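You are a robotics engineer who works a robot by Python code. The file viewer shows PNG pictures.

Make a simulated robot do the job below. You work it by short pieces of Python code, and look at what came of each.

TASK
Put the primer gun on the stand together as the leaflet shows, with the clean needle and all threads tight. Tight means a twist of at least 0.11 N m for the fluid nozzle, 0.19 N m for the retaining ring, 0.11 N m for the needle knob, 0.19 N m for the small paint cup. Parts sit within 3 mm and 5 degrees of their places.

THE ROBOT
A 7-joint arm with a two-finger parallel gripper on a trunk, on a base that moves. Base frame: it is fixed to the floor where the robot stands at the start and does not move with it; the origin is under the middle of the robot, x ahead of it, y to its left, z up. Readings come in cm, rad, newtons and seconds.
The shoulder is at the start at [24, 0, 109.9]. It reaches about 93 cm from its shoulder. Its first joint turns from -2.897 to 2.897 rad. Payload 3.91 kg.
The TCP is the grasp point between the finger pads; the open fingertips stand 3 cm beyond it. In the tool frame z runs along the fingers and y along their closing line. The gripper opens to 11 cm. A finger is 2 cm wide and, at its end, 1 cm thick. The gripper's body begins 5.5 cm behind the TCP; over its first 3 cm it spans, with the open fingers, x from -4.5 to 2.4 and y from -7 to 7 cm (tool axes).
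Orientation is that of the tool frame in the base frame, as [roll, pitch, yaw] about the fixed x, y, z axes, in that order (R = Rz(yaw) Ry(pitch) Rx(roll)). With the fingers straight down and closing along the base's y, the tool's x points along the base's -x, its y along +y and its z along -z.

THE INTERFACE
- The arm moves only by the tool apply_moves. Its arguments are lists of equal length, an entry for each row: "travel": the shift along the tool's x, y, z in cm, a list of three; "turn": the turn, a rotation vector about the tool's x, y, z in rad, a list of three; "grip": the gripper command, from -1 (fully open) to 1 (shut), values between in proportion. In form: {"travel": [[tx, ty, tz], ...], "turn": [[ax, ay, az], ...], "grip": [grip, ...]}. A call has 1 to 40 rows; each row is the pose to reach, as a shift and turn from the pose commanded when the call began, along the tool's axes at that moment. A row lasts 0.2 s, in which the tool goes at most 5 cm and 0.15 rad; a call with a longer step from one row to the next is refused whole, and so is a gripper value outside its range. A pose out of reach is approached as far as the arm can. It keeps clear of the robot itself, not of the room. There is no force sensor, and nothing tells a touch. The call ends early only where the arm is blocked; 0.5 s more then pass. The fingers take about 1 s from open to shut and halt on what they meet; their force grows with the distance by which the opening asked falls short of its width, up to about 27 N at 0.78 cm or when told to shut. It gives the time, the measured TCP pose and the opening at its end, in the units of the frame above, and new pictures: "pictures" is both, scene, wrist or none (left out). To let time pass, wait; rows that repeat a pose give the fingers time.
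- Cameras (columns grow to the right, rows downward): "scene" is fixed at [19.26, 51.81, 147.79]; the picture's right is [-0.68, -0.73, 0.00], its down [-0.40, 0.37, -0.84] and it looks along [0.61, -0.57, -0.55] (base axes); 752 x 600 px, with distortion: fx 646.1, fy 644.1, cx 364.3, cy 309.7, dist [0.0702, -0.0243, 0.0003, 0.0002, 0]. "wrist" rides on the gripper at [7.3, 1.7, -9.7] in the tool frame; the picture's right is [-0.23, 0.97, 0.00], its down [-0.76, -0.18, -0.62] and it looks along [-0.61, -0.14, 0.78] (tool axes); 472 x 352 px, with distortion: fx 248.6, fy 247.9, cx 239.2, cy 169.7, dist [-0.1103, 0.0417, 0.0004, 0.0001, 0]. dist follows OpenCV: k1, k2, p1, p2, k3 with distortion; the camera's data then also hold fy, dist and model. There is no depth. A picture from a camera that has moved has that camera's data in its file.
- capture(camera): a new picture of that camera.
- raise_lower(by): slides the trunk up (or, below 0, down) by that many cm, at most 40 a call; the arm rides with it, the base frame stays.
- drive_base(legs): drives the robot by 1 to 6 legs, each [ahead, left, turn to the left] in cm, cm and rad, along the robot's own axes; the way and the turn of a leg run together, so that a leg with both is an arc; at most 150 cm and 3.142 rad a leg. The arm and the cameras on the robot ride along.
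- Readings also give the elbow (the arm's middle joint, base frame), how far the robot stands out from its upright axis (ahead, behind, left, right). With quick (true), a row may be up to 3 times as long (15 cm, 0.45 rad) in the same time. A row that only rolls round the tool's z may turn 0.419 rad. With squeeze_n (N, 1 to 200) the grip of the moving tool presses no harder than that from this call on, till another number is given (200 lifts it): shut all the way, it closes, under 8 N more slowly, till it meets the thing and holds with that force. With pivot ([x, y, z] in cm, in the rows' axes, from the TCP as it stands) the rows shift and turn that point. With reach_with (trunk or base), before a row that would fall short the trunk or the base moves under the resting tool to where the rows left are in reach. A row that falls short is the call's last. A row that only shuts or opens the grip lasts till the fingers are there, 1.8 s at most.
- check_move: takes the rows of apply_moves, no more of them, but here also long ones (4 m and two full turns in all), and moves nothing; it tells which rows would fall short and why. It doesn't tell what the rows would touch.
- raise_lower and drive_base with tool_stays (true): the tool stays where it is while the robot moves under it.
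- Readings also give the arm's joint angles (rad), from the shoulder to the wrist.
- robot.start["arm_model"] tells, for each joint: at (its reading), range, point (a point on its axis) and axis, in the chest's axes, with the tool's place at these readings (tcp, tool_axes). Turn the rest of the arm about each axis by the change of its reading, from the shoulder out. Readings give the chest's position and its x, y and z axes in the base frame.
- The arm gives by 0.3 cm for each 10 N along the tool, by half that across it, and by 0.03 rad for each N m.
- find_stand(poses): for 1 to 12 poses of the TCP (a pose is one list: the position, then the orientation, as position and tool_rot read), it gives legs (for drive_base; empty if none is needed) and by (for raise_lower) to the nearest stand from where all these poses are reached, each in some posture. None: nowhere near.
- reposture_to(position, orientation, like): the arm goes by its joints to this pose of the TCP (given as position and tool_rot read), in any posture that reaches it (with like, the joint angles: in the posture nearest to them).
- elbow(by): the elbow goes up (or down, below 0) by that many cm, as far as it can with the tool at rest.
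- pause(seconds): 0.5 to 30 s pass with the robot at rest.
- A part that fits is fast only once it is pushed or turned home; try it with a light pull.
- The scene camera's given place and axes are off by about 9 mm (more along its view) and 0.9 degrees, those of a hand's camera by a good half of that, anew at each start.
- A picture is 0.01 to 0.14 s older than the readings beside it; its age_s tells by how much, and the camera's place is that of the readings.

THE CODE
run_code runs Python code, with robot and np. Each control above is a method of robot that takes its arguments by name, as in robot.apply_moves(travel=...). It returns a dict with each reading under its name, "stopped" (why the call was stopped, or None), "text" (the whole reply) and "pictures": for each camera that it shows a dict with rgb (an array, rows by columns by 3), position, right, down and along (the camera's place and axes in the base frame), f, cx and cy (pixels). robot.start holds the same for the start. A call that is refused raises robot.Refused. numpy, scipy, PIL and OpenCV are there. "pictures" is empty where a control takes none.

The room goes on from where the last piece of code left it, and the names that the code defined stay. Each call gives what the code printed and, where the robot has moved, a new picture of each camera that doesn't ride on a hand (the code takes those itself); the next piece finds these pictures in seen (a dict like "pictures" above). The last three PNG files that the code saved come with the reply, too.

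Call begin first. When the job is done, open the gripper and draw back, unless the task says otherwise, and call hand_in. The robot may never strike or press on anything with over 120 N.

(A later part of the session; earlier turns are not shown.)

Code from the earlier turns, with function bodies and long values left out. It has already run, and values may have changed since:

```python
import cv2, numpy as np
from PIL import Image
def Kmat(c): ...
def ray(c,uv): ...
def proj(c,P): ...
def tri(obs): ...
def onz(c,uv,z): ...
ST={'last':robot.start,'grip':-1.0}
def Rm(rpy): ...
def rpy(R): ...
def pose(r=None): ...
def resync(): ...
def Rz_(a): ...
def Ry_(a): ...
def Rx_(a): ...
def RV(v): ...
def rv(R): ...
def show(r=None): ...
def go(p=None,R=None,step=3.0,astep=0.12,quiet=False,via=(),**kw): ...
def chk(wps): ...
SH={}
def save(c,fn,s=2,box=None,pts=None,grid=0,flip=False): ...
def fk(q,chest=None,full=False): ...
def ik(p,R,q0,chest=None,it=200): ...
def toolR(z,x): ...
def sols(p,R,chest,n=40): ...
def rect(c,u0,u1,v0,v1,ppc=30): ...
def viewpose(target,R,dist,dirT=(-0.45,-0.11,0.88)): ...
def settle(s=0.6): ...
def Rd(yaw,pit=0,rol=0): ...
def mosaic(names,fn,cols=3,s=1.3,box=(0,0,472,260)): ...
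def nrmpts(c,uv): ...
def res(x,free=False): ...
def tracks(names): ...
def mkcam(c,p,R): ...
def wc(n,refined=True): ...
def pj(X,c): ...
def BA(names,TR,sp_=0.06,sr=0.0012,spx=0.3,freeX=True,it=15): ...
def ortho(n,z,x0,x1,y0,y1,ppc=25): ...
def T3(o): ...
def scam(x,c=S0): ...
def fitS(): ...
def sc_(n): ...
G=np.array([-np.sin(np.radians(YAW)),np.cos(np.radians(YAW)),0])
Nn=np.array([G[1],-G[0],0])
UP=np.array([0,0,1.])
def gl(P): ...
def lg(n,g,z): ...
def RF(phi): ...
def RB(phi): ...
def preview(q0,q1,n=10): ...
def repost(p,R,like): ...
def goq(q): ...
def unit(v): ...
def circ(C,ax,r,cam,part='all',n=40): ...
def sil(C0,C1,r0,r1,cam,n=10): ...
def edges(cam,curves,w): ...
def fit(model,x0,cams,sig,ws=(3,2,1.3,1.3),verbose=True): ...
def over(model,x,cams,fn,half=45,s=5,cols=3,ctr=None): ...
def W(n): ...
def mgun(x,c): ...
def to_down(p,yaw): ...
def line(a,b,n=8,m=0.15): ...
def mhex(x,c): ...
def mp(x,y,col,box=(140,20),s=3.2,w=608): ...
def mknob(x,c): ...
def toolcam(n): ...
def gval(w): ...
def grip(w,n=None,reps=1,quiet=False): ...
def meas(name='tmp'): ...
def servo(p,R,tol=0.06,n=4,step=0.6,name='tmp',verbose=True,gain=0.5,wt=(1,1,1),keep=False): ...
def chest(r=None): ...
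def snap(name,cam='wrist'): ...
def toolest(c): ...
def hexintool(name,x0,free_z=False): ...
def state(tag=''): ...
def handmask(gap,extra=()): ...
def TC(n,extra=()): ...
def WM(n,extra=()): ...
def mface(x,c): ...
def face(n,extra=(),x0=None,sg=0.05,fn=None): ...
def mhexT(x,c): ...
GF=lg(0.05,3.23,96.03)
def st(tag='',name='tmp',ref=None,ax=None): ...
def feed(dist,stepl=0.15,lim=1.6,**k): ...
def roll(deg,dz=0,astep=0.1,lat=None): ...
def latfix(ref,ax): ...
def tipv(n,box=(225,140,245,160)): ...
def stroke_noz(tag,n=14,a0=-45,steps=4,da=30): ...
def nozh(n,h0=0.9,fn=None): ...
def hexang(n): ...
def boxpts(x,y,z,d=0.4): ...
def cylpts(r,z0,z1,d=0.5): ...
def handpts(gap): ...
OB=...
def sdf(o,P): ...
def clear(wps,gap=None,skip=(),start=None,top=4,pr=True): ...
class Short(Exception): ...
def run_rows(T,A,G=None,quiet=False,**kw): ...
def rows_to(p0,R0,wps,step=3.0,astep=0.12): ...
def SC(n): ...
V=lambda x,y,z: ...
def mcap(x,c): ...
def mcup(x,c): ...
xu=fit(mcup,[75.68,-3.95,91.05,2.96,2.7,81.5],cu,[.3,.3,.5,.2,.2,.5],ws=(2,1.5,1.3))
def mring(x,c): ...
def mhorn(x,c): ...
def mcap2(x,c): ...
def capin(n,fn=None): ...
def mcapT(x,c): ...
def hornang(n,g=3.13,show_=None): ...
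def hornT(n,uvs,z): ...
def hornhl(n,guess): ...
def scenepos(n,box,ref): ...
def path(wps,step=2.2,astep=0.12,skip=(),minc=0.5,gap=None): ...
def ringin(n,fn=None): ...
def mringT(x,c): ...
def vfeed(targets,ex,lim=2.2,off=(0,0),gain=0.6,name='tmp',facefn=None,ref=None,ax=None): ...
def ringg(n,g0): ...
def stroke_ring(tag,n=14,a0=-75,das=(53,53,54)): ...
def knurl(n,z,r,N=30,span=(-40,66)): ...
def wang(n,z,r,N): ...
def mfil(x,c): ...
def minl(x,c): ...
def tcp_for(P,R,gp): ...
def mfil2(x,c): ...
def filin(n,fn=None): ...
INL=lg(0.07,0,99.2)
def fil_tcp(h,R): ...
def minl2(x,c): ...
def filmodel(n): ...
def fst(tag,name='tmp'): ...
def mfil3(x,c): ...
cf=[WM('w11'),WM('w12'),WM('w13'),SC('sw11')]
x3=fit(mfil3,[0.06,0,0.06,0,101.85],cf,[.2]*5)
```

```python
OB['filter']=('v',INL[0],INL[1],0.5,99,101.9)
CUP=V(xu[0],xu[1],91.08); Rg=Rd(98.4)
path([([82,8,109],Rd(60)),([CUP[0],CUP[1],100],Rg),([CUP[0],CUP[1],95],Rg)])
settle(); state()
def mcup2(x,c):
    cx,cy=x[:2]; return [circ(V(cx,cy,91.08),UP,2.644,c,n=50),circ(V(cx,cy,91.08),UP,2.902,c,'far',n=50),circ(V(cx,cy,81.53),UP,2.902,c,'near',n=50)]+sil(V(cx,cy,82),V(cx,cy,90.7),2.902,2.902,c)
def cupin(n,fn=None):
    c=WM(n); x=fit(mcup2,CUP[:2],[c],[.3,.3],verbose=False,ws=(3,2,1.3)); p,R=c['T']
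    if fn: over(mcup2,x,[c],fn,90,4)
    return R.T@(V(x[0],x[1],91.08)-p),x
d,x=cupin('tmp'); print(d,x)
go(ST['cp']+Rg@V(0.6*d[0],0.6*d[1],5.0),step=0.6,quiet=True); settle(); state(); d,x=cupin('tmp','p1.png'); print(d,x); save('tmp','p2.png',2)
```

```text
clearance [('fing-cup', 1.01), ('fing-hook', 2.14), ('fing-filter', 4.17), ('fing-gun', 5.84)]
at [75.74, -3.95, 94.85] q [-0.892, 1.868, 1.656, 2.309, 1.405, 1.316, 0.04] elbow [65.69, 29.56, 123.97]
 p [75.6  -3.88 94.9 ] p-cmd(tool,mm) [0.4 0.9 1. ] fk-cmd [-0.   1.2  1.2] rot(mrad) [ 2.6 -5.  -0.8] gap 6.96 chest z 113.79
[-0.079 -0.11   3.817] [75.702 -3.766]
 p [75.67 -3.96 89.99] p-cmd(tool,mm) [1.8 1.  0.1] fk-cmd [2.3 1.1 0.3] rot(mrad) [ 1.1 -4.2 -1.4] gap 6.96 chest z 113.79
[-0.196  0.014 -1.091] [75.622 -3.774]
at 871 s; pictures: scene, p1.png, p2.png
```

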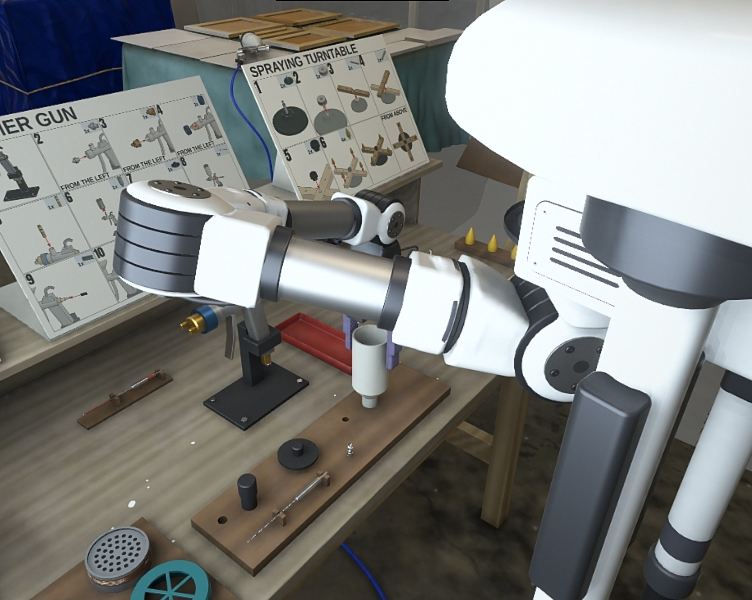

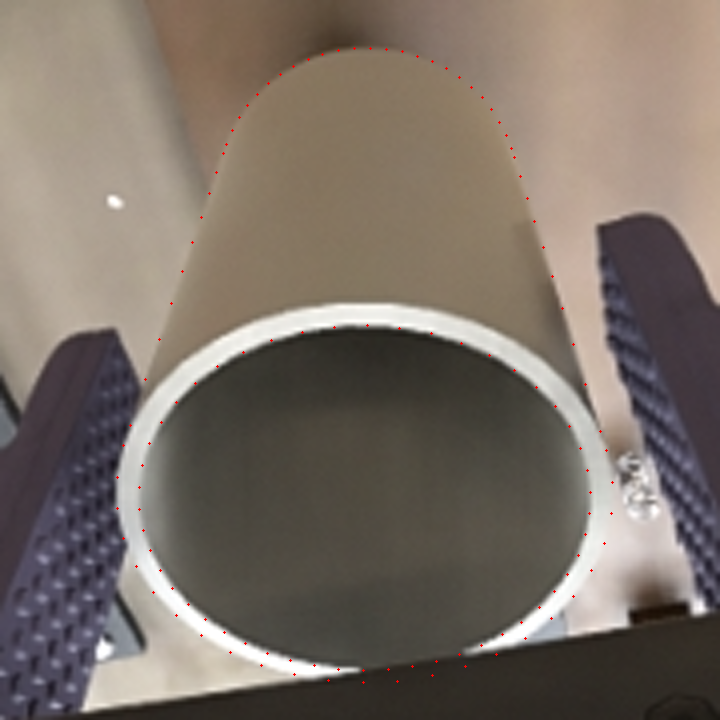

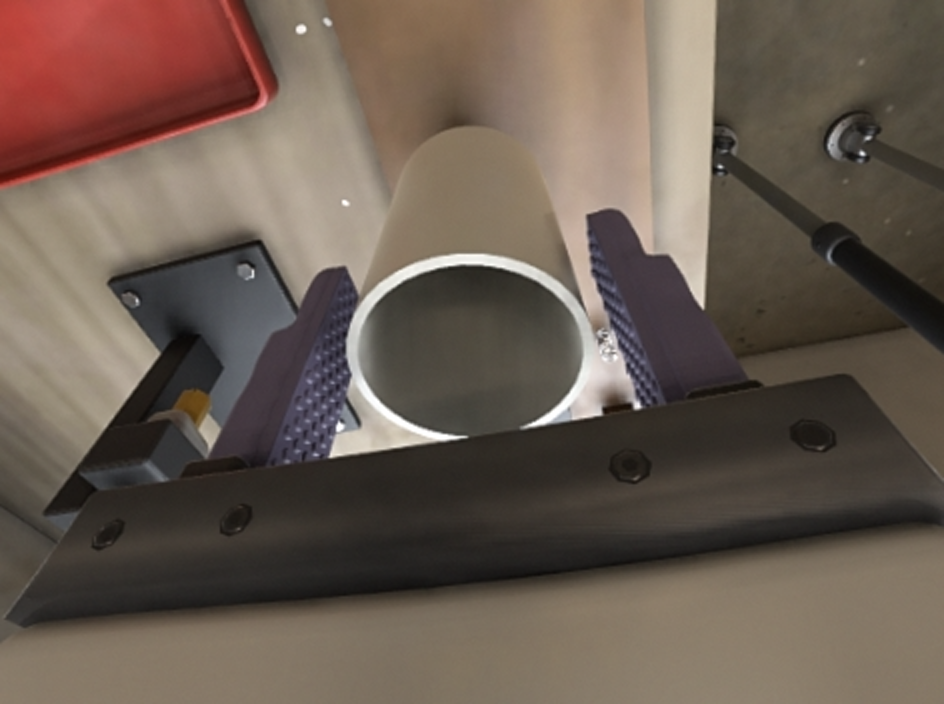

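```python
go(ST['cp']+Rg@V(0.7*d[0],0.7*d[1],0.6),step=0.2,quiet=True); settle(); state(); d,x=cupin('tmp'); print(d,x)
for k in range(3):
    if max(abs(d[:2]))>0.045:
        go(ST['cp']+Rg@V(0.7*d[0],0.7*d[1],0),step=0.2,quiet=True); settle(); state(); d,x=cupin('tmp'); print(d,x)
grip(0,n=14,quiet=True); state('closed'); SH['x1']=SH['tmp']; dC,_=cupin('x1'); print(dC)
def mcupT(x,c):
    t=V(x[0],x[1],x[4]); b=V(x[2],x[3],x[4]+9.55); ax=unit(b-t)
    return [circ(t,ax,2.644,c,n=60),circ(b,ax,2.902,c,'near',n=50)]+sil(t+0.5*ax,b-0.4*ax,2.902,2.902,c,14)
xt=fit(mcupT,[0,0,0,0,dC[2]],[TC('x1')],[.2,.2,.3,.3,.05])
for i in range(4):
    go(ST['cp']+[0,0,0.4],step=0.07,quiet=True); settle(0.5); state('up'); SH['x2']=SH['tmp']; snap(f'sx{i}','scene'); xt=fit(mcupT,xt,[TC('x2')],[.2,.2,.3,.3,.05])
Image.fromarray(np.hstack([save(f'sx{i}',None,7,(340,370,400,420)) for i in range(4)])).save('p1.png')
```

```text
p [75.67 -3.73 89.58] p-cmd(tool,mm) [ 0.9  0.6 -1.8] fk-cmd [ 1.1  0.7 -1.8] rot(mrad) [ 2.4 -4.8 -0.5] gap 6.96 chest z 113.79
[ 0.024 -0.003 -1.501] [75.67  -3.766]
closed p [75.67 -3.73 89.58] p-cmd(tool,mm) [ 0.9  0.6 -1.8] fk-cmd [ 1.1  0.7 -1.8] rot(mrad) [ 2.4 -4.8 -0.5] gap 5.75 chest z 113.79
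[ 0.028 -0.002 -1.501]
fit [ 0.022  0.014  0.073 -0.009 -1.501] sd [0.012 0.007 0.011 0.012 0.018] med 0.09 62
up p [75.66 -3.68 89.84] p-cmd(tool,mm) [ 0.4  0.5 -0.4] fk-cmd [ 0.6  0.2 -0.4] rot(mrad) [ 2.6 -5.2 -1.3] gap 5.75 chest z 113.79
fit [ 0.022  0.013  0.073 -0.012 -1.5  ] sd [0.012 0.007 0.011 0.012 0.018] med 0.09 62
up p [75.6  -3.63 90.26] p-cmd(tool,mm) [-0.1  1.1 -0.6] fk-cmd [ 0.1  0.7 -0.5] rot(mrad) [ 2.3 -4.2 -1.1] gap 5.75 chest z 113.79
fit [ 0.022  0.015  0.075 -0.008 -1.502] sd [0.012 0.007 0.011 0.012 0.018] med 0.09 63
up p [75.59 -3.68 90.59] p-cmd(tool,mm) [0.3 1.3 0.1] fk-cmd [0.1 1.1 0.1] rot(mrad) [ 2.5 -5.6 -1.7] gap 5.75 chest z 113.79
fit [ 0.023  0.015  0.077 -0.007 -1.503] sd [0.012 0.007 0.011 0.012 0.018] med 0.1 63
up p [75.67 -3.69 91.01] p-cmd(tool,mm) [ 0.5  0.5 -0.1] fk-cmd [ 0.4  0.3 -0.1] rot(mrad) [ 2.5 -5.4 -2.3] gap 5.75 chest z 113.79
fit [ 0.023  0.015  0.075 -0.004 -1.503] sd [0.012 0.007 0.012 0.012 0.018] med 0.1 60
at 882 s; pictures: scene, p1.png
```

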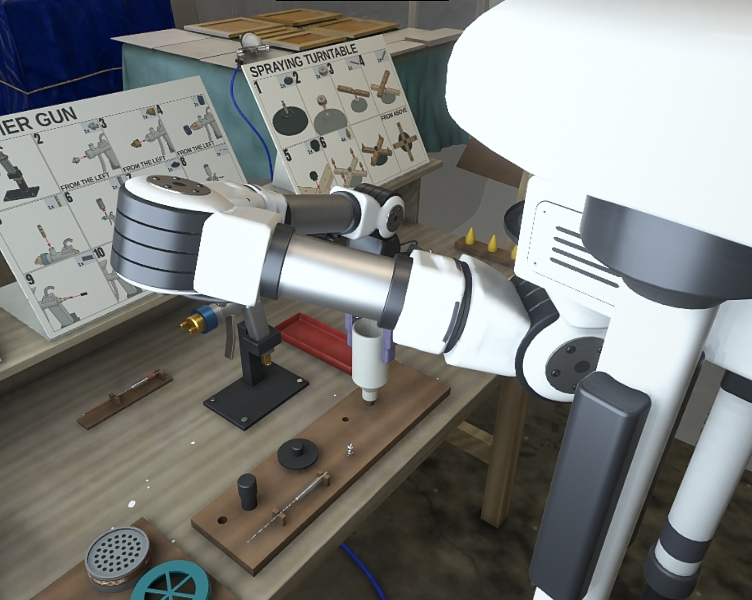

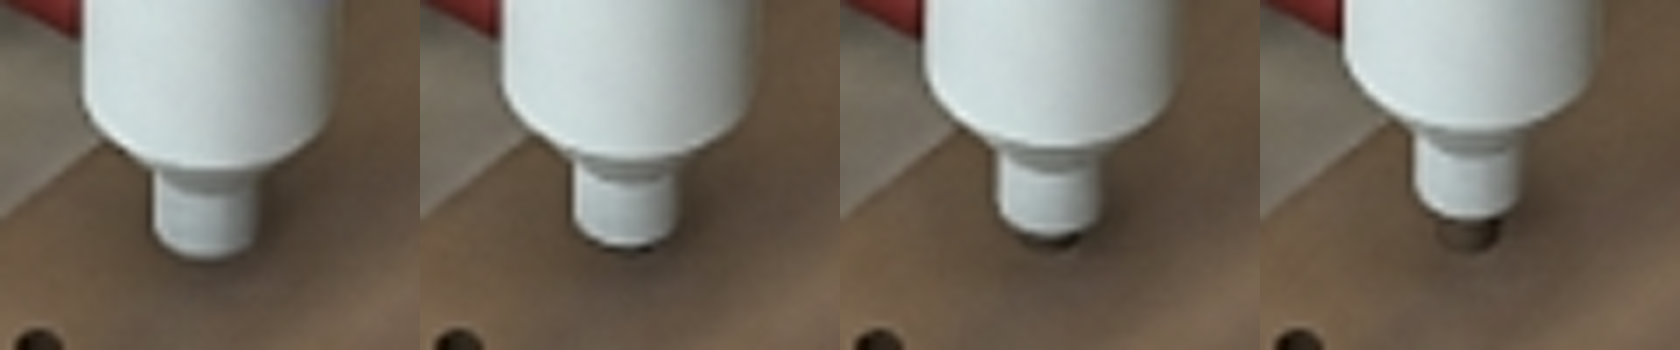

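```python
go(ST['cp']+[0,0,1.2],step=0.1,quiet=True); go(ST['cp']+[0,0,3],step=0.5,quiet=True)
OB.pop('cup'); OB.pop('cupneck')
CB=V(0.09,-0.01,12.0)
Rc=Rd(200)
path([([76,-3,112],Rd(130)),([80,6,116],Rc),(INL+[0,0,104.0-99.2]-Rc@CB,Rc)],step=1.6)
settle(); state(); SH['x3']=SH['tmp']; snap('sx4','scene'); xt=fit(mcupT,xt,[TC('x3')],[.2,.2,.3,.3,.05]); save('x3','p1.png',2); print(ST['last']['text'])
```

```text
clearance [('body-gun', 9.04), ('body-hook', 9.24), ('fing-hook', 10.0), ('body-boss', 10.39)]
at [89.88, 12.57, 116.26] q [-1.054, 1.962, 1.326, 1.641, 1.157, 1.772, -1.023] elbow [60.65, 32.11, 128.18]
 p [ 89.77  12.61 116.24] p-cmd(tool,mm) [-1.3  3.2 -2.4] fk-cmd [-1.4  2.6 -2.4] rot(mrad) [2.9 1.9 0.7] gap 5.75 chest z 113.75
fit [ 0.046  0.017  0.105  0.018 -1.538] sd [0.012 0.008 0.011 0.011 0.019] med 0.1 63
time_s: 893.8
position: [89.84, 12.54, 116.28]
tool_rot: [-3.138, -0.002, 0.349]
finger_gap: 5.75
joint angles: [-1.056, 1.962, 1.326, 1.642, 1.157, 1.77, -1.025]
elbow: [60.57, 31.98, 128.17]
trunk travel left (down, up): [-65.3, 2.9]
robot x, y, heading: [17.12, 4.81, 0.004]
stands out: [82.5, 34.0, 34.3, 34.0]
chest position: [31.21, 5.02, 113.75]
chest axes: [[1.0, 0.0, 0.0], [0.0, 1.0, 0.0], [0.0, 0.0, 1.0]]
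at 894 s; pictures: scene, p1.png
```

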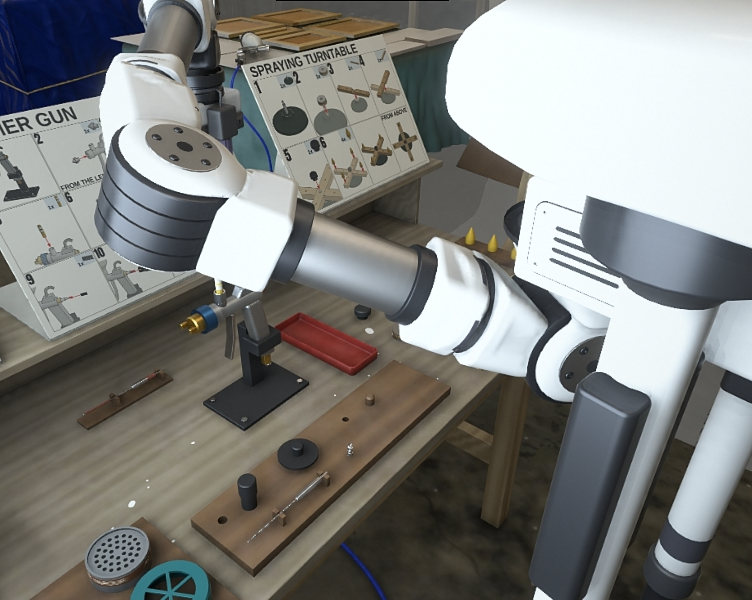

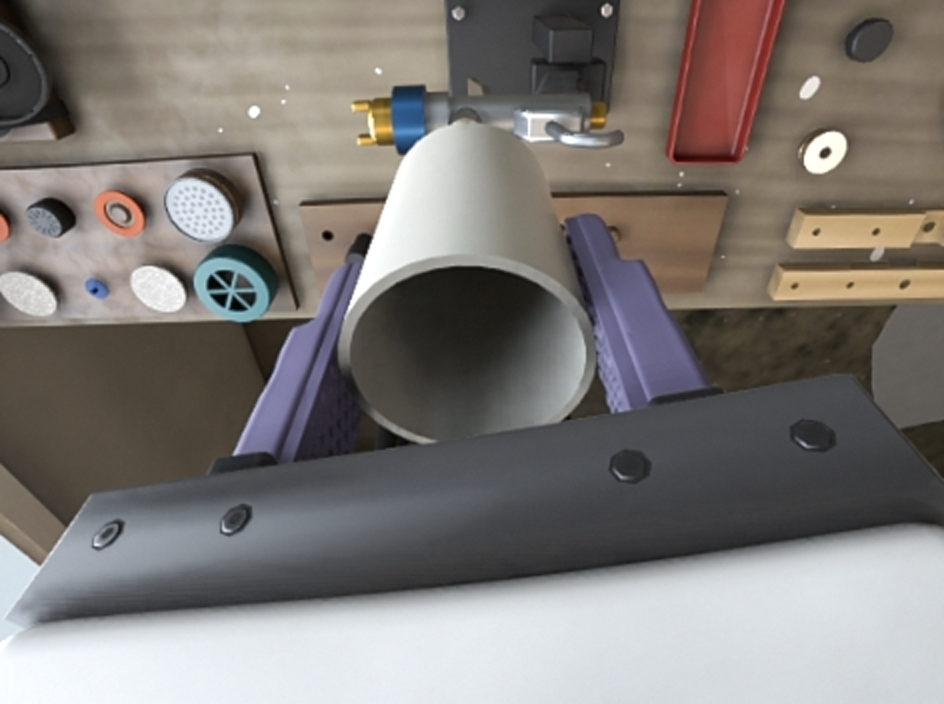

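```python
r=robot.elbow(by=8); ST['last']=r; print(r['elbow'],r['joint angles']); settle(); state(); SH['x4']=SH['tmp']; snap('sx5','scene')
CB=V(0.11,0.01,12.0)
def mgtop(x,c):
    C=GF+x[0]*Nn+x[1]*G+x[2]*UP
    return sil(C+0.7*G,C-0.75*G,1.9,1.9,c,8)+[circ(C+0.83*G,G,1.9,c,'near'),circ(C-0.87*G,G,1.9,c,'near')]+sil(C-6*G,C-10*G,1.2,1.2,c,12)+sil(C+1*G,C+1.9*G,1.31,1.31,c,6)
EXU=[(-1.5,8.1,2.95)]
def cupoff(n,fn=None):
    c=WM(n,EXU); x=fit(mgtop,[0,0,0],[c],[.2,.2,.02],verbose=False,ws=(2.5,1.5,1.3)); p,R=c['T']; b=gl(p+R@CB)
    if fn: over(mgtop,x,[c],fn,85,6)
    return b-V(0.06,0,99.2),x
print(cupoff('x3'),cupoff('x4','p1.png'))
p,R=W('x4')['T']; cs=SC('sx5'); b=p+R@CB
save('sx5','p2.png',12,(180,220,260,310),pts=proj(cs,np.r_[circ(b,R[:,2],1.25,cs,'near'),np.concatenate(sil(b,b-1.5*R[:,2],1.25,1.25,cs))]))
```

```text
[57.99, 29.93, 133.36] [-1.089, 2.142, 1.48, 1.641, 0.998, 1.611, -0.937]
 p [ 89.78  12.56 116.3 ] p-cmd(tool,mm) [-1.4  3.7 -3. ] fk-cmd [-1.6  3.4 -3.2] rot(mrad) [2.7 2.8 3.1] gap 5.75 chest z 113.72
(array([-0.014, -0.32 ,  5.045]), array([ 0.062, -0.021,  0.002])) (array([-0.   , -0.372,  5.103]), array([ 0.071, -0.057,  0.002]))
at 895 s; pictures: scene, p1.png, p2.png
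```

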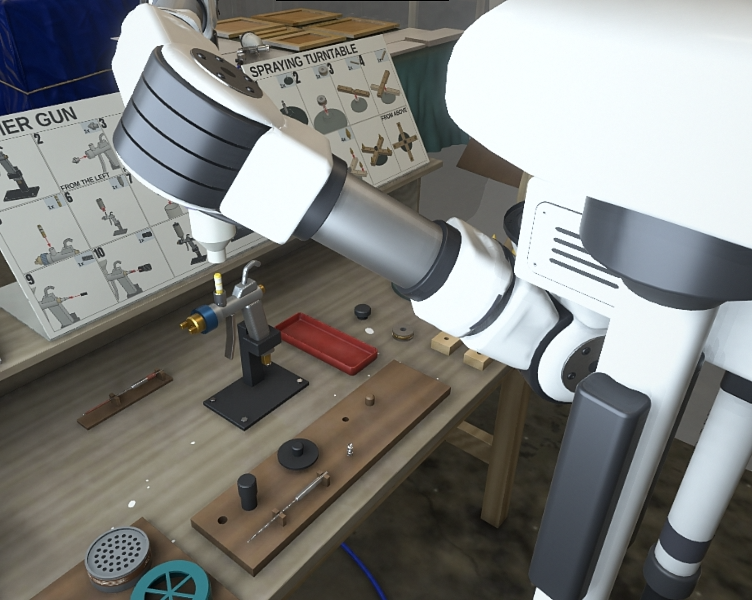

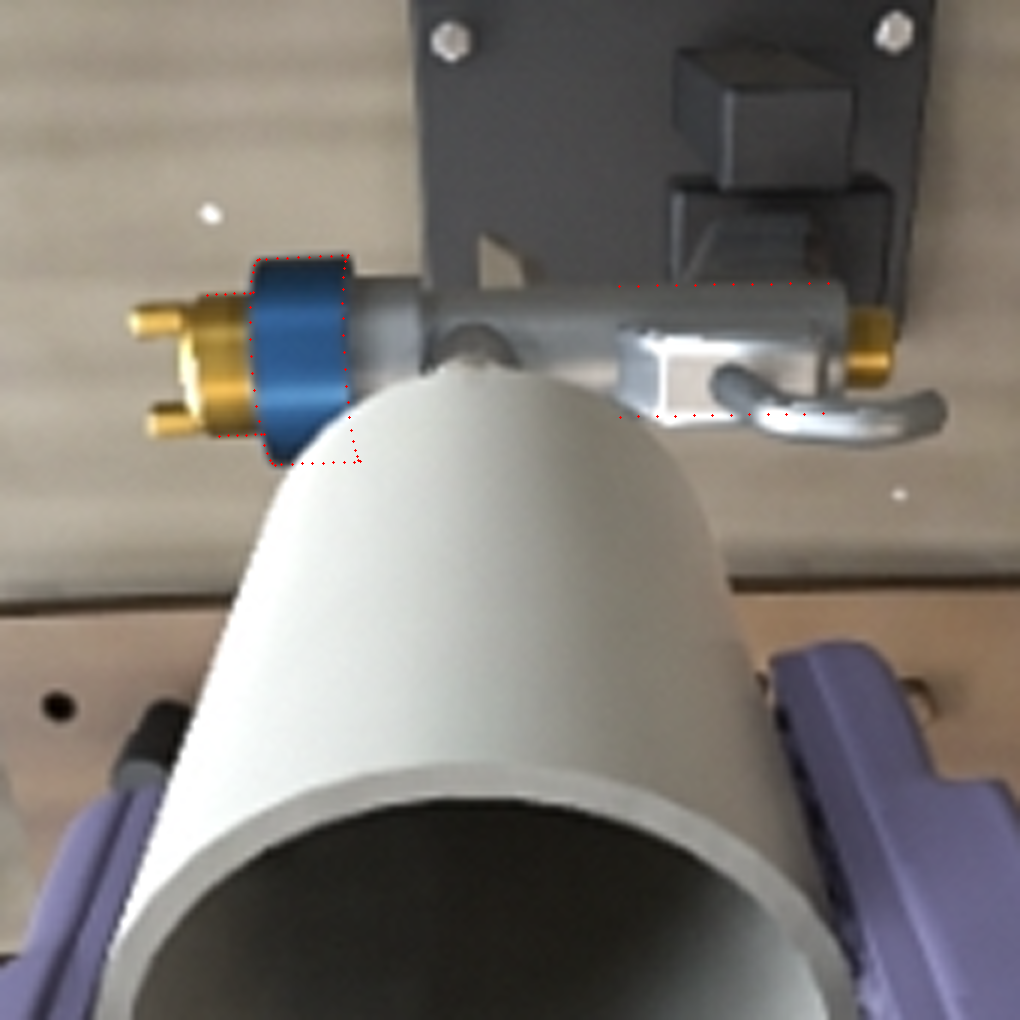

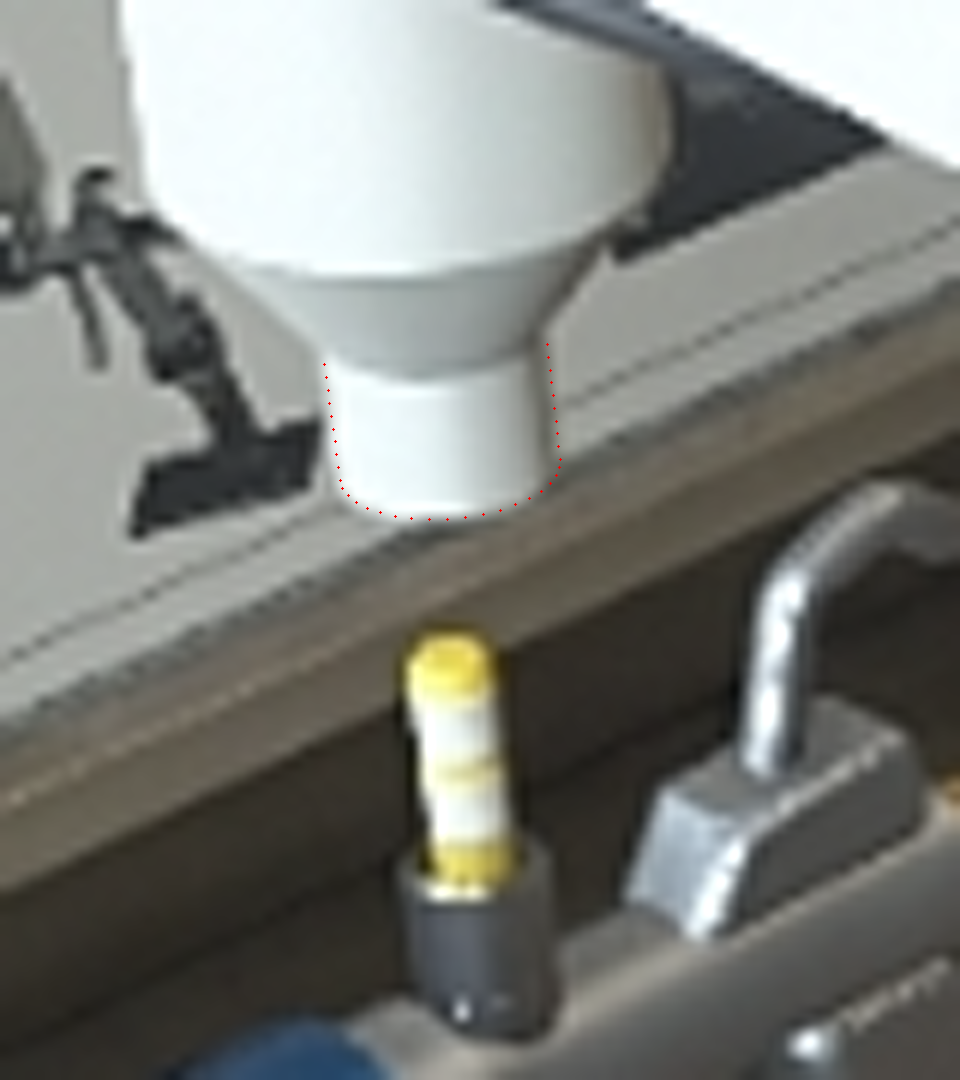

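```python
def cupstep(hs,lim=3.2,name='x5'):
    snap(name); o,x=cupoff(name)
    for h in hs:
        e=o-0.5*x; l=np.clip(-0.65*e[:2],-.3,.3); dz=h-((ST['cp']+ST['cR']@CB)[2]-99.2)
        go(ST['cp']+l[0]*Nn+l[1]*G+[0,0,dz],step=0.25,quiet=True); settle(0.5); snap(name); o,x=cupoff(name); dv=(W(name)['T'][0]-ST['cp'])[2]*10
        print(f'cmd h {h} neck',o.round(2),'gun seen off',x[:2].round(2),'dz dev',round(dv,1),'gap',ST['last']['finger_gap'])
        if dv>lim and h<0.5: return True
    return False
cupstep([4.0,3.2,2.4,1.5,0.7,0.3]); snap('sx6','scene')
p,R=W('x5')['T']; cs=SC('sx6'); b=p+R@CB
save('sx6','p2.png',12,(180,240,260,320),pts=proj(cs,np.r_[circ(b,R[:,2],1.25,cs,'near'),np.concatenate(sil(b,b-1.5*R[:,2],1.25,1.25,cs))]))
```

```text
cmd h 4.0 neck [-0.01  0.08  4.15] gun seen off [ 0.08 -0.01] dz dev 1.5 gap 5.75
cmd h 3.2 neck [ 0.07 -0.02  3.42] gun seen off [ 0.13 -0.1 ] dz dev 2.2 gap 5.75
cmd h 2.4 neck [-0.07 -0.05  2.57] gun seen off [ 0.04 -0.09] dz dev 1.7 gap 5.75
cmd h 1.5 neck [ 0.03 -0.03  1.66] gun seen off [ 0.08 -0.07] dz dev 1.6 gap 5.75
cmd h 0.7 neck [ 0.01 -0.    0.72] gun seen off [ 0.07 -0.14] dz dev 0.2 gap 5.75
cmd h 0.3 neck [ 0.15 -0.05  0.48] gun seen off [ 0.1  -0.08] dz dev 1.8 gap 5.75
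at 905 s; pictures: scene, p2.png
```

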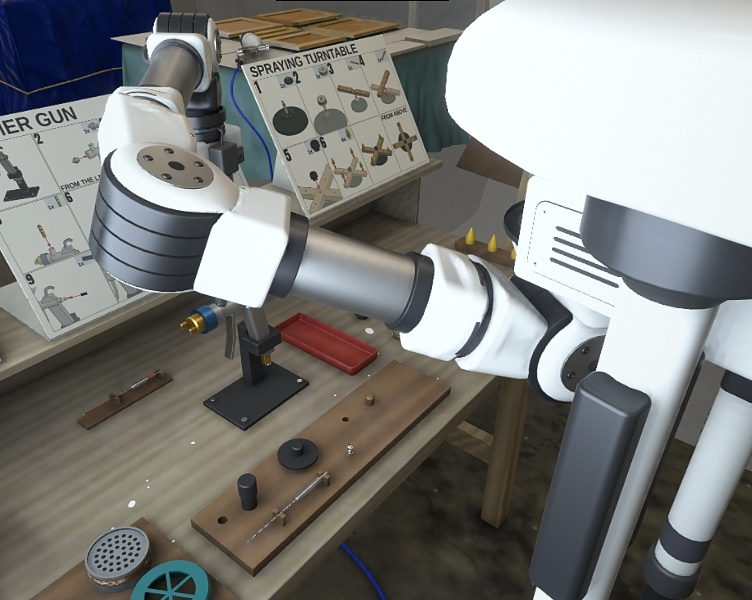

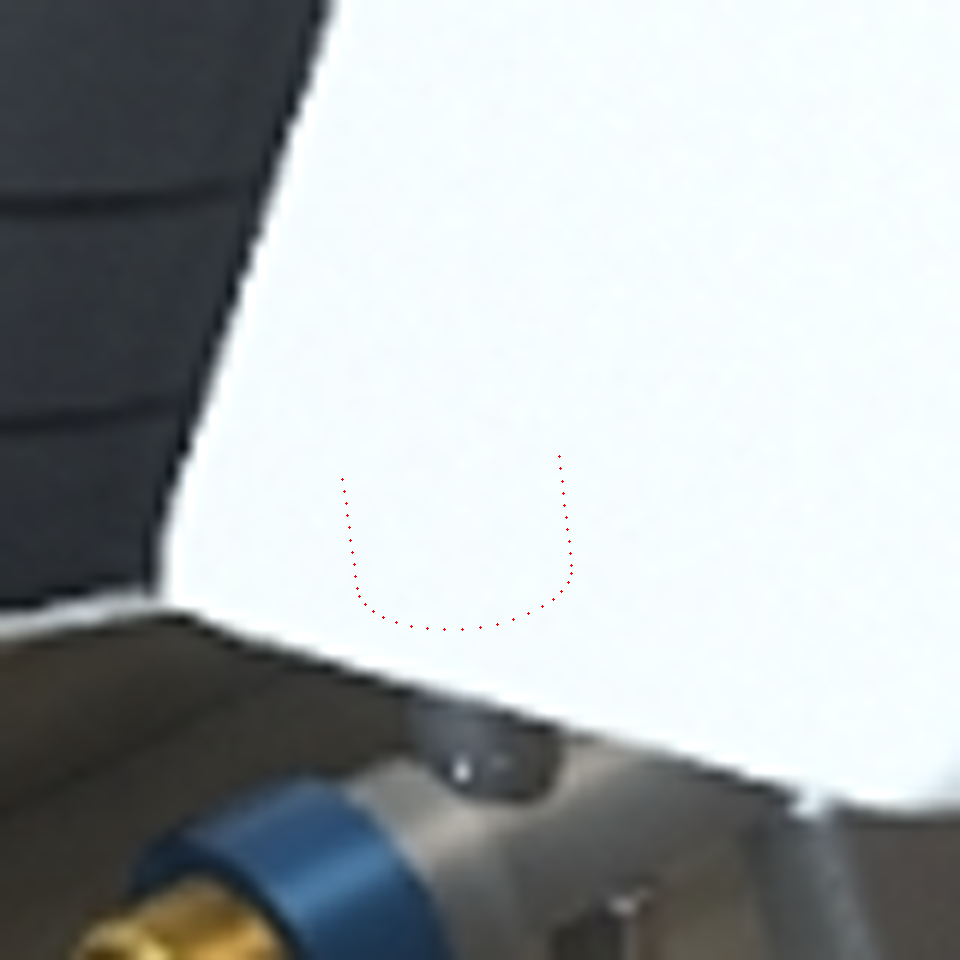

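```python
def elb(by=8):
    r=robot.elbow(by=by); ST['last']=r; settle(0.5)
def cupshow(n,fn):
    snap(n); snap('s'+n,'scene'); p,R=W(n)['T']; cs=SC('s'+n); b=p+R@CB; print(cupoff(n))
    save('s'+n,fn,14,(190,255,250,320),pts=proj(cs,np.r_[circ(b,R[:,2],1.25,cs,'near'),np.concatenate(sil(b,b-1.5*R[:,2],1.25,1.25,cs))]))
elb(); cupshow('x6','p1.png')
print(cupstep([0.1,-0.1,-0.3,-0.5,-0.7,-0.9,-1.1,-1.3])); elb(); cupshow('x7','p2.png')
```

```text
(array([ 0.136, -0.025,  0.377]), array([ 0.09 , -0.027,  0.003]))
cmd h 0.1 neck [0.16 0.01 0.21] gun seen off [0.1  0.01] dz dev 1.1 gap 5.75
cmd h -0.1 neck [ 0.06 -0.14  0.06] gun seen off [ 0.11 -0.01] dz dev 1.6 gap 5.75
cmd h -0.3 neck [ 0.04 -0.   -0.2 ] gun seen off [ 0.08 -0.04] dz dev 1.0 gap 5.75
cmd h -0.5 neck [ 0.05 -0.   -0.33] gun seen off [ 0.07 -0.02] dz dev 1.6 gap 5.75
cmd h -0.7 neck [-0.02 -0.07 -0.42] gun seen off [ 0.07 -0.02] dz dev 2.7 gap 5.75
cmd h -0.9 neck [ 0.02 -0.01 -0.71] gun seen off [ 0.04 -0.04] dz dev 1.9 gap 5.72
cmd h -1.1 neck [ 0.05  0.   -0.72] gun seen off [ 0.06 -0.02] dz dev 3.8 gap 5.72
True
(array([ 0.038, -0.004, -0.743]), array([0.053, 0.002, 0.004]))
at 915 s; pictures: scene, p1.png, p2.png
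```

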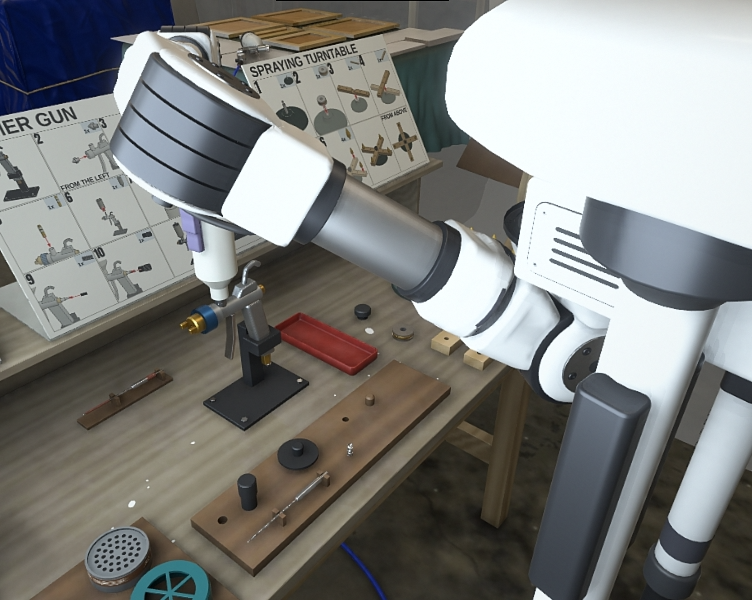

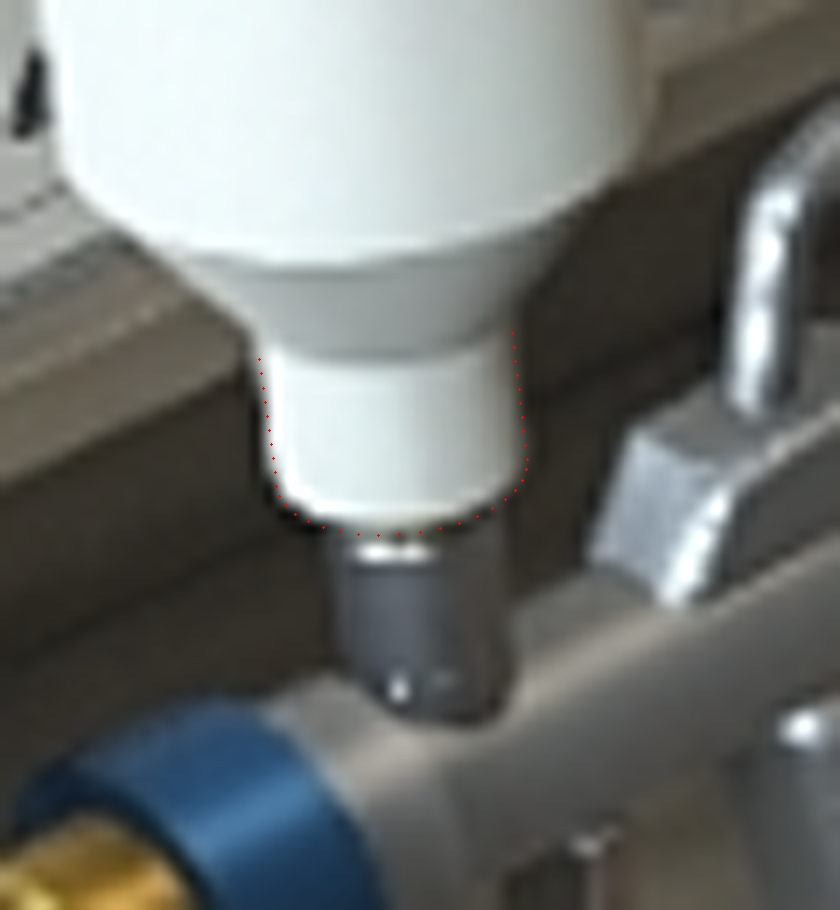

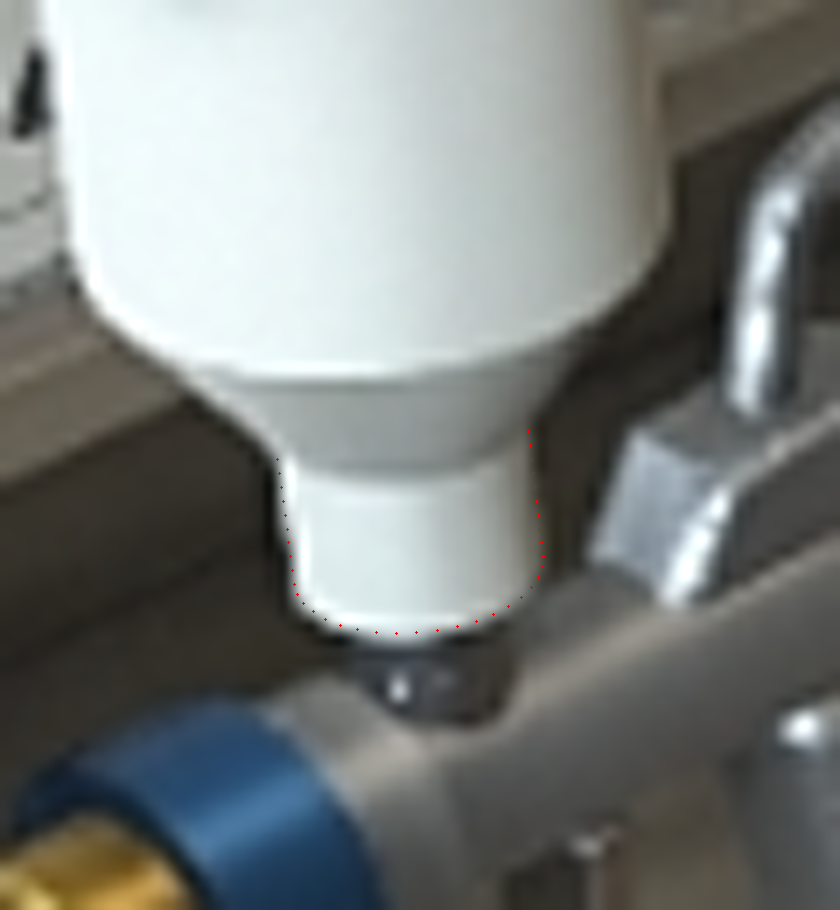

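```python
def cst(tag,name='tmp'):
    c=snap(name); p,R=toolest(c); dv=(p-ST['cp'])@np.array([Nn,G,UP]).T*10
    xt_=fit(mcupT,[0.03,0,0.07,0,XT[4]],[TC(name)],[.2,.2,.3,.3,.15],verbose=False,ws=(4,2,1.3)); XT[:]=xt_
    rim=gl(p+R@V(xt_[0],xt_[1],xt_[4]))
    print(tag,'rim',rim.round(2),'in hand',xt_.round(2),'dev',dv.round(1),'lag',round(rv(ST['cR'].T@R)[2]*1e3,1),'gap',c['gap'],'q7',c['q'][6]); return rim,dv,rv(ST['cR'].T@R)[2]*1e3
XT=xt.copy()
cst('start')
for i in range(4):
    roll(30,dz=0.0,astep=0.07); cst('cw')
go(ST['cp']+[0,0,0.3],step=0.1,quiet=True); settle(); cst('up')
go(ST['cp']+[0,0,0.25],step=0.1,quiet=True); settle(); cst('pull')
go(ST['cp']+[0,0,-0.3],step=0.1,quiet=True); settle(); cst('back')
```

```text
start rim [  0.07  -0.03 111.99] in hand [ 0.12  0.02  0.09 -0.01 -1.54] dev [-0.5 -2.2  3.6] lag 1.3 gap 5.72 q7 -0.934
cw rim [  0.07  -0.02 111.95] in hand [ 0.11  0.02  0.09 -0.   -1.51] dev [-0.3 -1.6  3.4] lag -5.4 gap 5.72 q7 -0.517
cw rim [  0.04   0.06 111.9 ] in hand [ 0.08  0.02  0.06  0.03 -1.48] dev [-0.1 -0.6  3.2] lag -0.6 gap 5.72 q7 -0.005
cw rim [  0.05   0.04 111.83] in hand [ 0.08  0.01  0.07  0.01 -1.48] dev [ 0.4 -0.7  2.5] lag -2.7 gap 5.72 q7 0.501
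cw rim [  0.01   0.05 111.83] in hand [ 0.1   0.    0.09  0.03 -1.51] dev [ 0.5 -0.5  2.2] lag -1.2 gap 5.72 q7 1.03
up rim [  0.     0.06 111.84] in hand [ 0.09  0.    0.1   0.03 -1.5 ] dev [ 0.4 -0.5 -0.6] lag -1.8 gap 5.72 q7 1.028
pull rim [  0.01   0.05 111.84] in hand [ 0.09  0.01  0.1   0.03 -1.5 ] dev [ 0.5 -0.5 -3.2] lag -0.0 gap 5.72 q7 1.03
back rim [ -0.01   0.01 111.82] in hand [ 0.09  0.01  0.1   0.03 -1.51] dev [ 0.3 -0.9 -0.4] lag 1.2 gap 5.72 q7 1.031
at 929 s; pictures: scene
```

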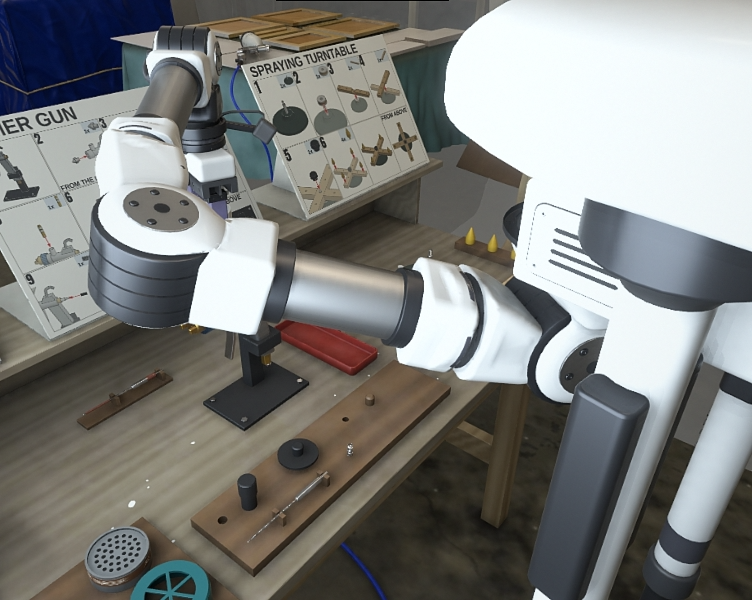

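```python
AX=lg(0.06,0.01,0)
def cup_turn(nsteps,da=30,dz=0.028):
    for i in range(nsteps):
        roll(da,dz=dz,astep=0.08); rim,dv,lag=cst('cw')
        if lag<-7.5 or ST['last']['finger_gap']>G0+0.07: return True
    return False
def cup_regrip(back,n=10):
    p,R=toolest(snap('tmp')); grip(7.2,quiet=True)
    for k in range(int(np.ceil(back/120))): roll(-back/np.ceil(back/120),astep=0.145)
    roll(2); rim,dv,lag=cst('open'); d=ST['cR']@V(XT[0],XT[1],0)
    go(ST['cp']+0.8*d+[0,0,(rim[2]-1.5-W('tmp')['T'][0][2])*0.7],quiet=True); settle(0.5)
    grip(0,n=n,quiet=True); cst('closed'); return ST['last']['finger_gap']
G0=5.72; grip(0,n=10,quiet=True)
done=cup_turn(3)
if not done:
    G0=cup_regrip(270); done=cup_turn(9)
print(done)
```

```text
cw rim [  0.09   0.05 111.88] in hand [ 0.08  0.01  0.11  0.04 -1.51] dev [ 1.6 -0.9  0.4] lag -4.6 gap 5.72 q7 1.55
cw rim [  0.12   0.05 111.86] in hand [ 0.07  0.02  0.12  0.03 -1.5 ] dev [ 2.  -1.4  0.6] lag -2.4 gap 5.72 q7 2.07
cw rim [  0.01   0.01 111.82] in hand [ 0.06  0.02  0.08 -0.   -1.53] dev [ 0.6 -2.2  0.3] lag 0.9 gap 5.76 q7 2.597
open rim [  0.05   0.05 111.95] in hand [ 0.04  0.09  0.02  0.1  -1.49] dev [-0.5 -1.4  1.9] lag 4.1 gap 7.15 q7 -2.032
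closed rim [  0.01  -0.02 111.95] in hand [ 0.04  0.02  0.03  0.01 -1.59] dev [-1.  -2.4  0.9] lag 3.7 gap 5.73 q7 -2.032
cw rim [  0.02   0.01 111.93] in hand [ 0.04  0.02  0.02  0.01 -1.6 ] dev [-1.  -1.9  1. ] lag 3.7 gap 5.73 q7 -1.527
cw rim [  0.04   0.02 111.93] in hand [ 0.04  0.02  0.01  0.   -1.6 ] dev [-0.7 -1.6  1.3] lag -1.6 gap 5.73 q7 -1.026
cw rim [  0.02   0.03 111.89] in hand [ 0.03  0.02  0.02  0.   -1.58] dev [-0.8 -1.4  1.3] lag 0.3 gap 5.73 q7 -0.513
cw rim [ -0.01   0.05 111.77] in hand [ 0.01  0.02 -0.01  0.02 -1.56] dev [-0.8 -1.2  0.7] lag 4.2 gap 5.73 q7 0.014
cw rim [  0.06  -0.02 111.77] in hand [ 0.01  0.01  0.01  0.01 -1.55] dev [-0.1 -2.   1. ] lag 4.3 gap 5.73 q7 0.541
cw rim [  0.04  -0.   111.75] in hand [ 0.02  0.01  0.01  0.02 -1.58] dev [-0.2 -1.7  0.8] lag 2.8 gap 5.73 q7 1.065
cw rim [  0.04   0.   111.72] in hand [ 0.03  0.01  0.02  0.03 -1.58] dev [-0.2 -1.8  0.7] lag -1.0 gap 5.73 q7 1.587
cw rim [  0.03   0.04 111.76] in hand [ 0.03  0.01  0.02  0.04 -1.59] dev [-0.1 -1.7  1.3] lag 1.5 gap 5.73 q7 2.11
cw rim [  0.01   0.03 111.77] in hand [ 0.03  0.01  0.03  0.03 -1.59] dev [-0.5 -1.8  1.6] lag 0.4 gap 5.73 q7 2.62
False
at 974 s; pictures: scene
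```

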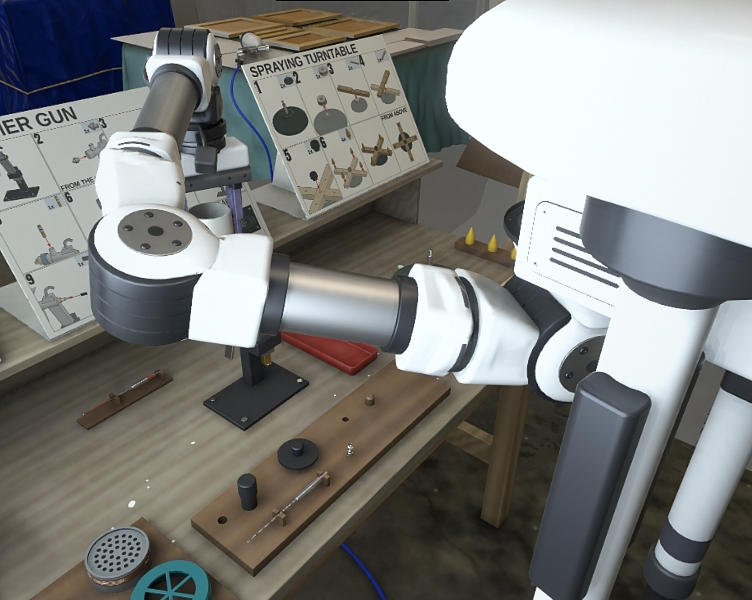

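```python
OB['cup']=('v',INL[0],INL[1],2.95,99,112)
G0=cup_regrip(270); r=cup_turn(9); print(r,G0)
save('tmp','a.png',2)
```

```text
open rim [  0.1    0.01 111.78] in hand [ 0.11  0.08  0.1   0.1  -1.62] dev [-1.  -2.5  1.5] lag 4.4 gap 7.18 q7 -2.007
closed rim [  0.13   0.08 111.81] in hand [ 0.03  0.02  0.03  0.02 -1.54] dev [-0.7 -1.9  1.7] lag 3.1 gap 5.75 q7 -2.004
cw rim [  0.14   0.02 111.79] in hand [ 0.03  0.02  0.01  0.02 -1.53] dev [-0.7 -2.3  2. ] lag 2.9 gap 5.75 q7 -1.499
cw rim [  0.08   0.01 111.76] in hand [ 0.02  0.02  0.01  0.02 -1.53] dev [-1.2 -2.2  1.9] lag 5.7 gap 5.75 q7 -0.988
cw rim [  0.09  -0.   111.65] in hand [ 0.01  0.02  0.01  0.01 -1.51] dev [-0.9 -2.3  1.2] lag 2.2 gap 5.73 q7 -0.468
cw rim [  0.1    0.06 111.65] in hand [-0.01  0.02 -0.03  0.03 -1.48] dev [-0.6 -1.9  1.8] lag 2.0 gap 5.73 q7 0.054
cw rim [  0.05   0.04 111.65] in hand [-0.02  0.02 -0.01  0.01 -1.48] dev [-1.  -2.2  2.2] lag 3.8 gap 5.73 q7 0.578
cw rim [  0.07  -0.02 111.59] in hand [-0.    0.01  0.05  0.02 -1.51] dev [-1.  -2.7  1.6] lag 1.5 gap 5.76 q7 1.105
cw rim [  0.09  -0.01 111.58] in hand [ 0.02  0.01  0.04  0.03 -1.52] dev [-0.6 -2.5  1.6] lag 2.2 gap 5.74 q7 1.616
cw rim [ -0.05  -0.   111.65] in hand [ 0.02  0.01  0.04  0.03 -1.53] dev [-2.  -2.6  2.6] lag 4.0 gap 5.74 q7 2.143
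cw rim [ -0.06   0.04 111.63] in hand [ 0.03  0.02  0.04  0.01 -1.55] dev [-2.2 -2.4  2.4] lag -0.2 gap 5.74 q7 2.665
False 5.75
at 1011 s; pictures: scene, a.png
```

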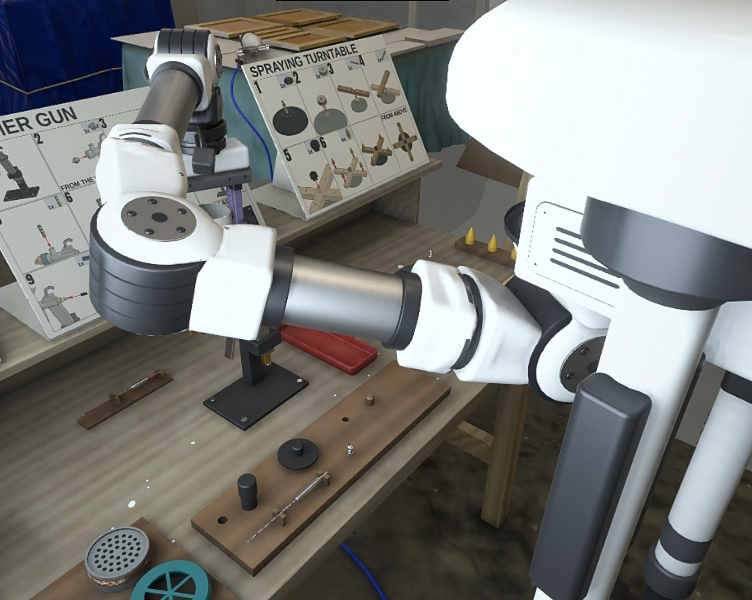

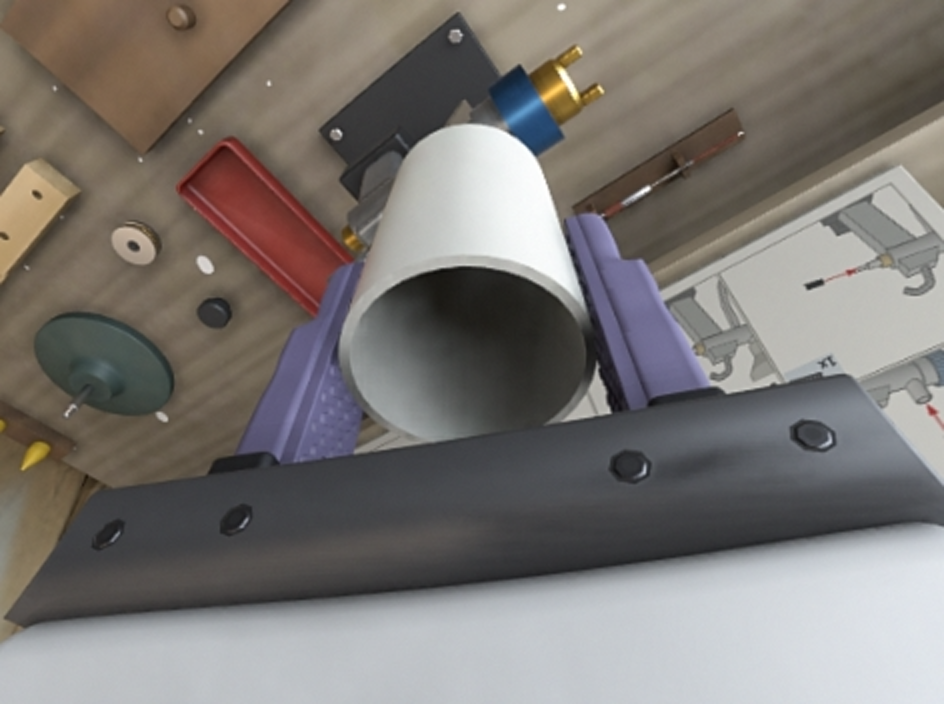

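```python
G0=cup_regrip(270); r=cup_turn(9,dz=0.02); print(r,G0)
save('tmp','a.png',2)
```

```text
open rim [  0.04   0.02 111.63] in hand [-0.06  0.06 -0.07  0.07 -1.67] dev [-1.7 -1.5  1.2] lag 1.0 gap 7.24 q7 -1.972
closed rim [  0.07   0.01 111.64] in hand [ 0.04  0.01  0.03  0.02 -1.58] dev [-1.7 -2.   1. ] lag 0.1 gap 5.71 q7 -1.974
cw rim [  0.08  -0.01 111.62] in hand [ 0.04  0.01  0.03  0.01 -1.58] dev [-1.6 -2.1  1. ] lag 1.4 gap 5.71 q7 -1.468
cw rim [  0.03  -0.03 111.6 ] in hand [ 0.03  0.02  0.03  0.01 -1.57] dev [-2. -2.  1.] lag 4.0 gap 5.71 q7 -0.956
cw rim [  0.04  -0.04 111.56] in hand [ 0.02  0.01  0.02  0.01 -1.56] dev [-1.7 -2.1  1. ] lag 3.3 gap 5.71 q7 -0.433
cw rim [  0.03   0.04 111.56] in hand [-0.01  0.02 -0.04  0.02 -1.53] dev [-1.5 -1.5  1.5] lag 3.9 gap 5.68 q7 0.094
cw rim [  0.05   0.06 111.51] in hand [-0.02  0.02 -0.03  0.02 -1.52] dev [-1.3 -1.5  1.3] lag 5.1 gap 5.72 q7 0.607
cw rim [  0.04   0.01 111.54] in hand [-0.01  0.01  0.    0.02 -1.56] dev [-1.5 -1.9  1.3] lag 3.5 gap 5.72 q7 1.131
cw rim [  0.06  -0.01 111.59] in hand [ 0.    0.01 -0.01  0.03 -1.58] dev [-1.3 -2.1  1.9] lag 3.2 gap 5.72 q7 1.656
cw rim [  0.05  -0.01 111.58] in hand [-0.    0.02  0.04  0.03 -1.59] dev [-1.5 -2.1  1.9] lag 2.1 gap 5.72 q7 2.18
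cw rim [  0.08   0.01 111.56] in hand [ 0.02  0.02  0.    0.02 -1.59] dev [-1.2 -2.   1.8] lag -0.9 gap 5.7 q7 2.69
False 5.71
at 1051 s; pictures: scene, a.png
```

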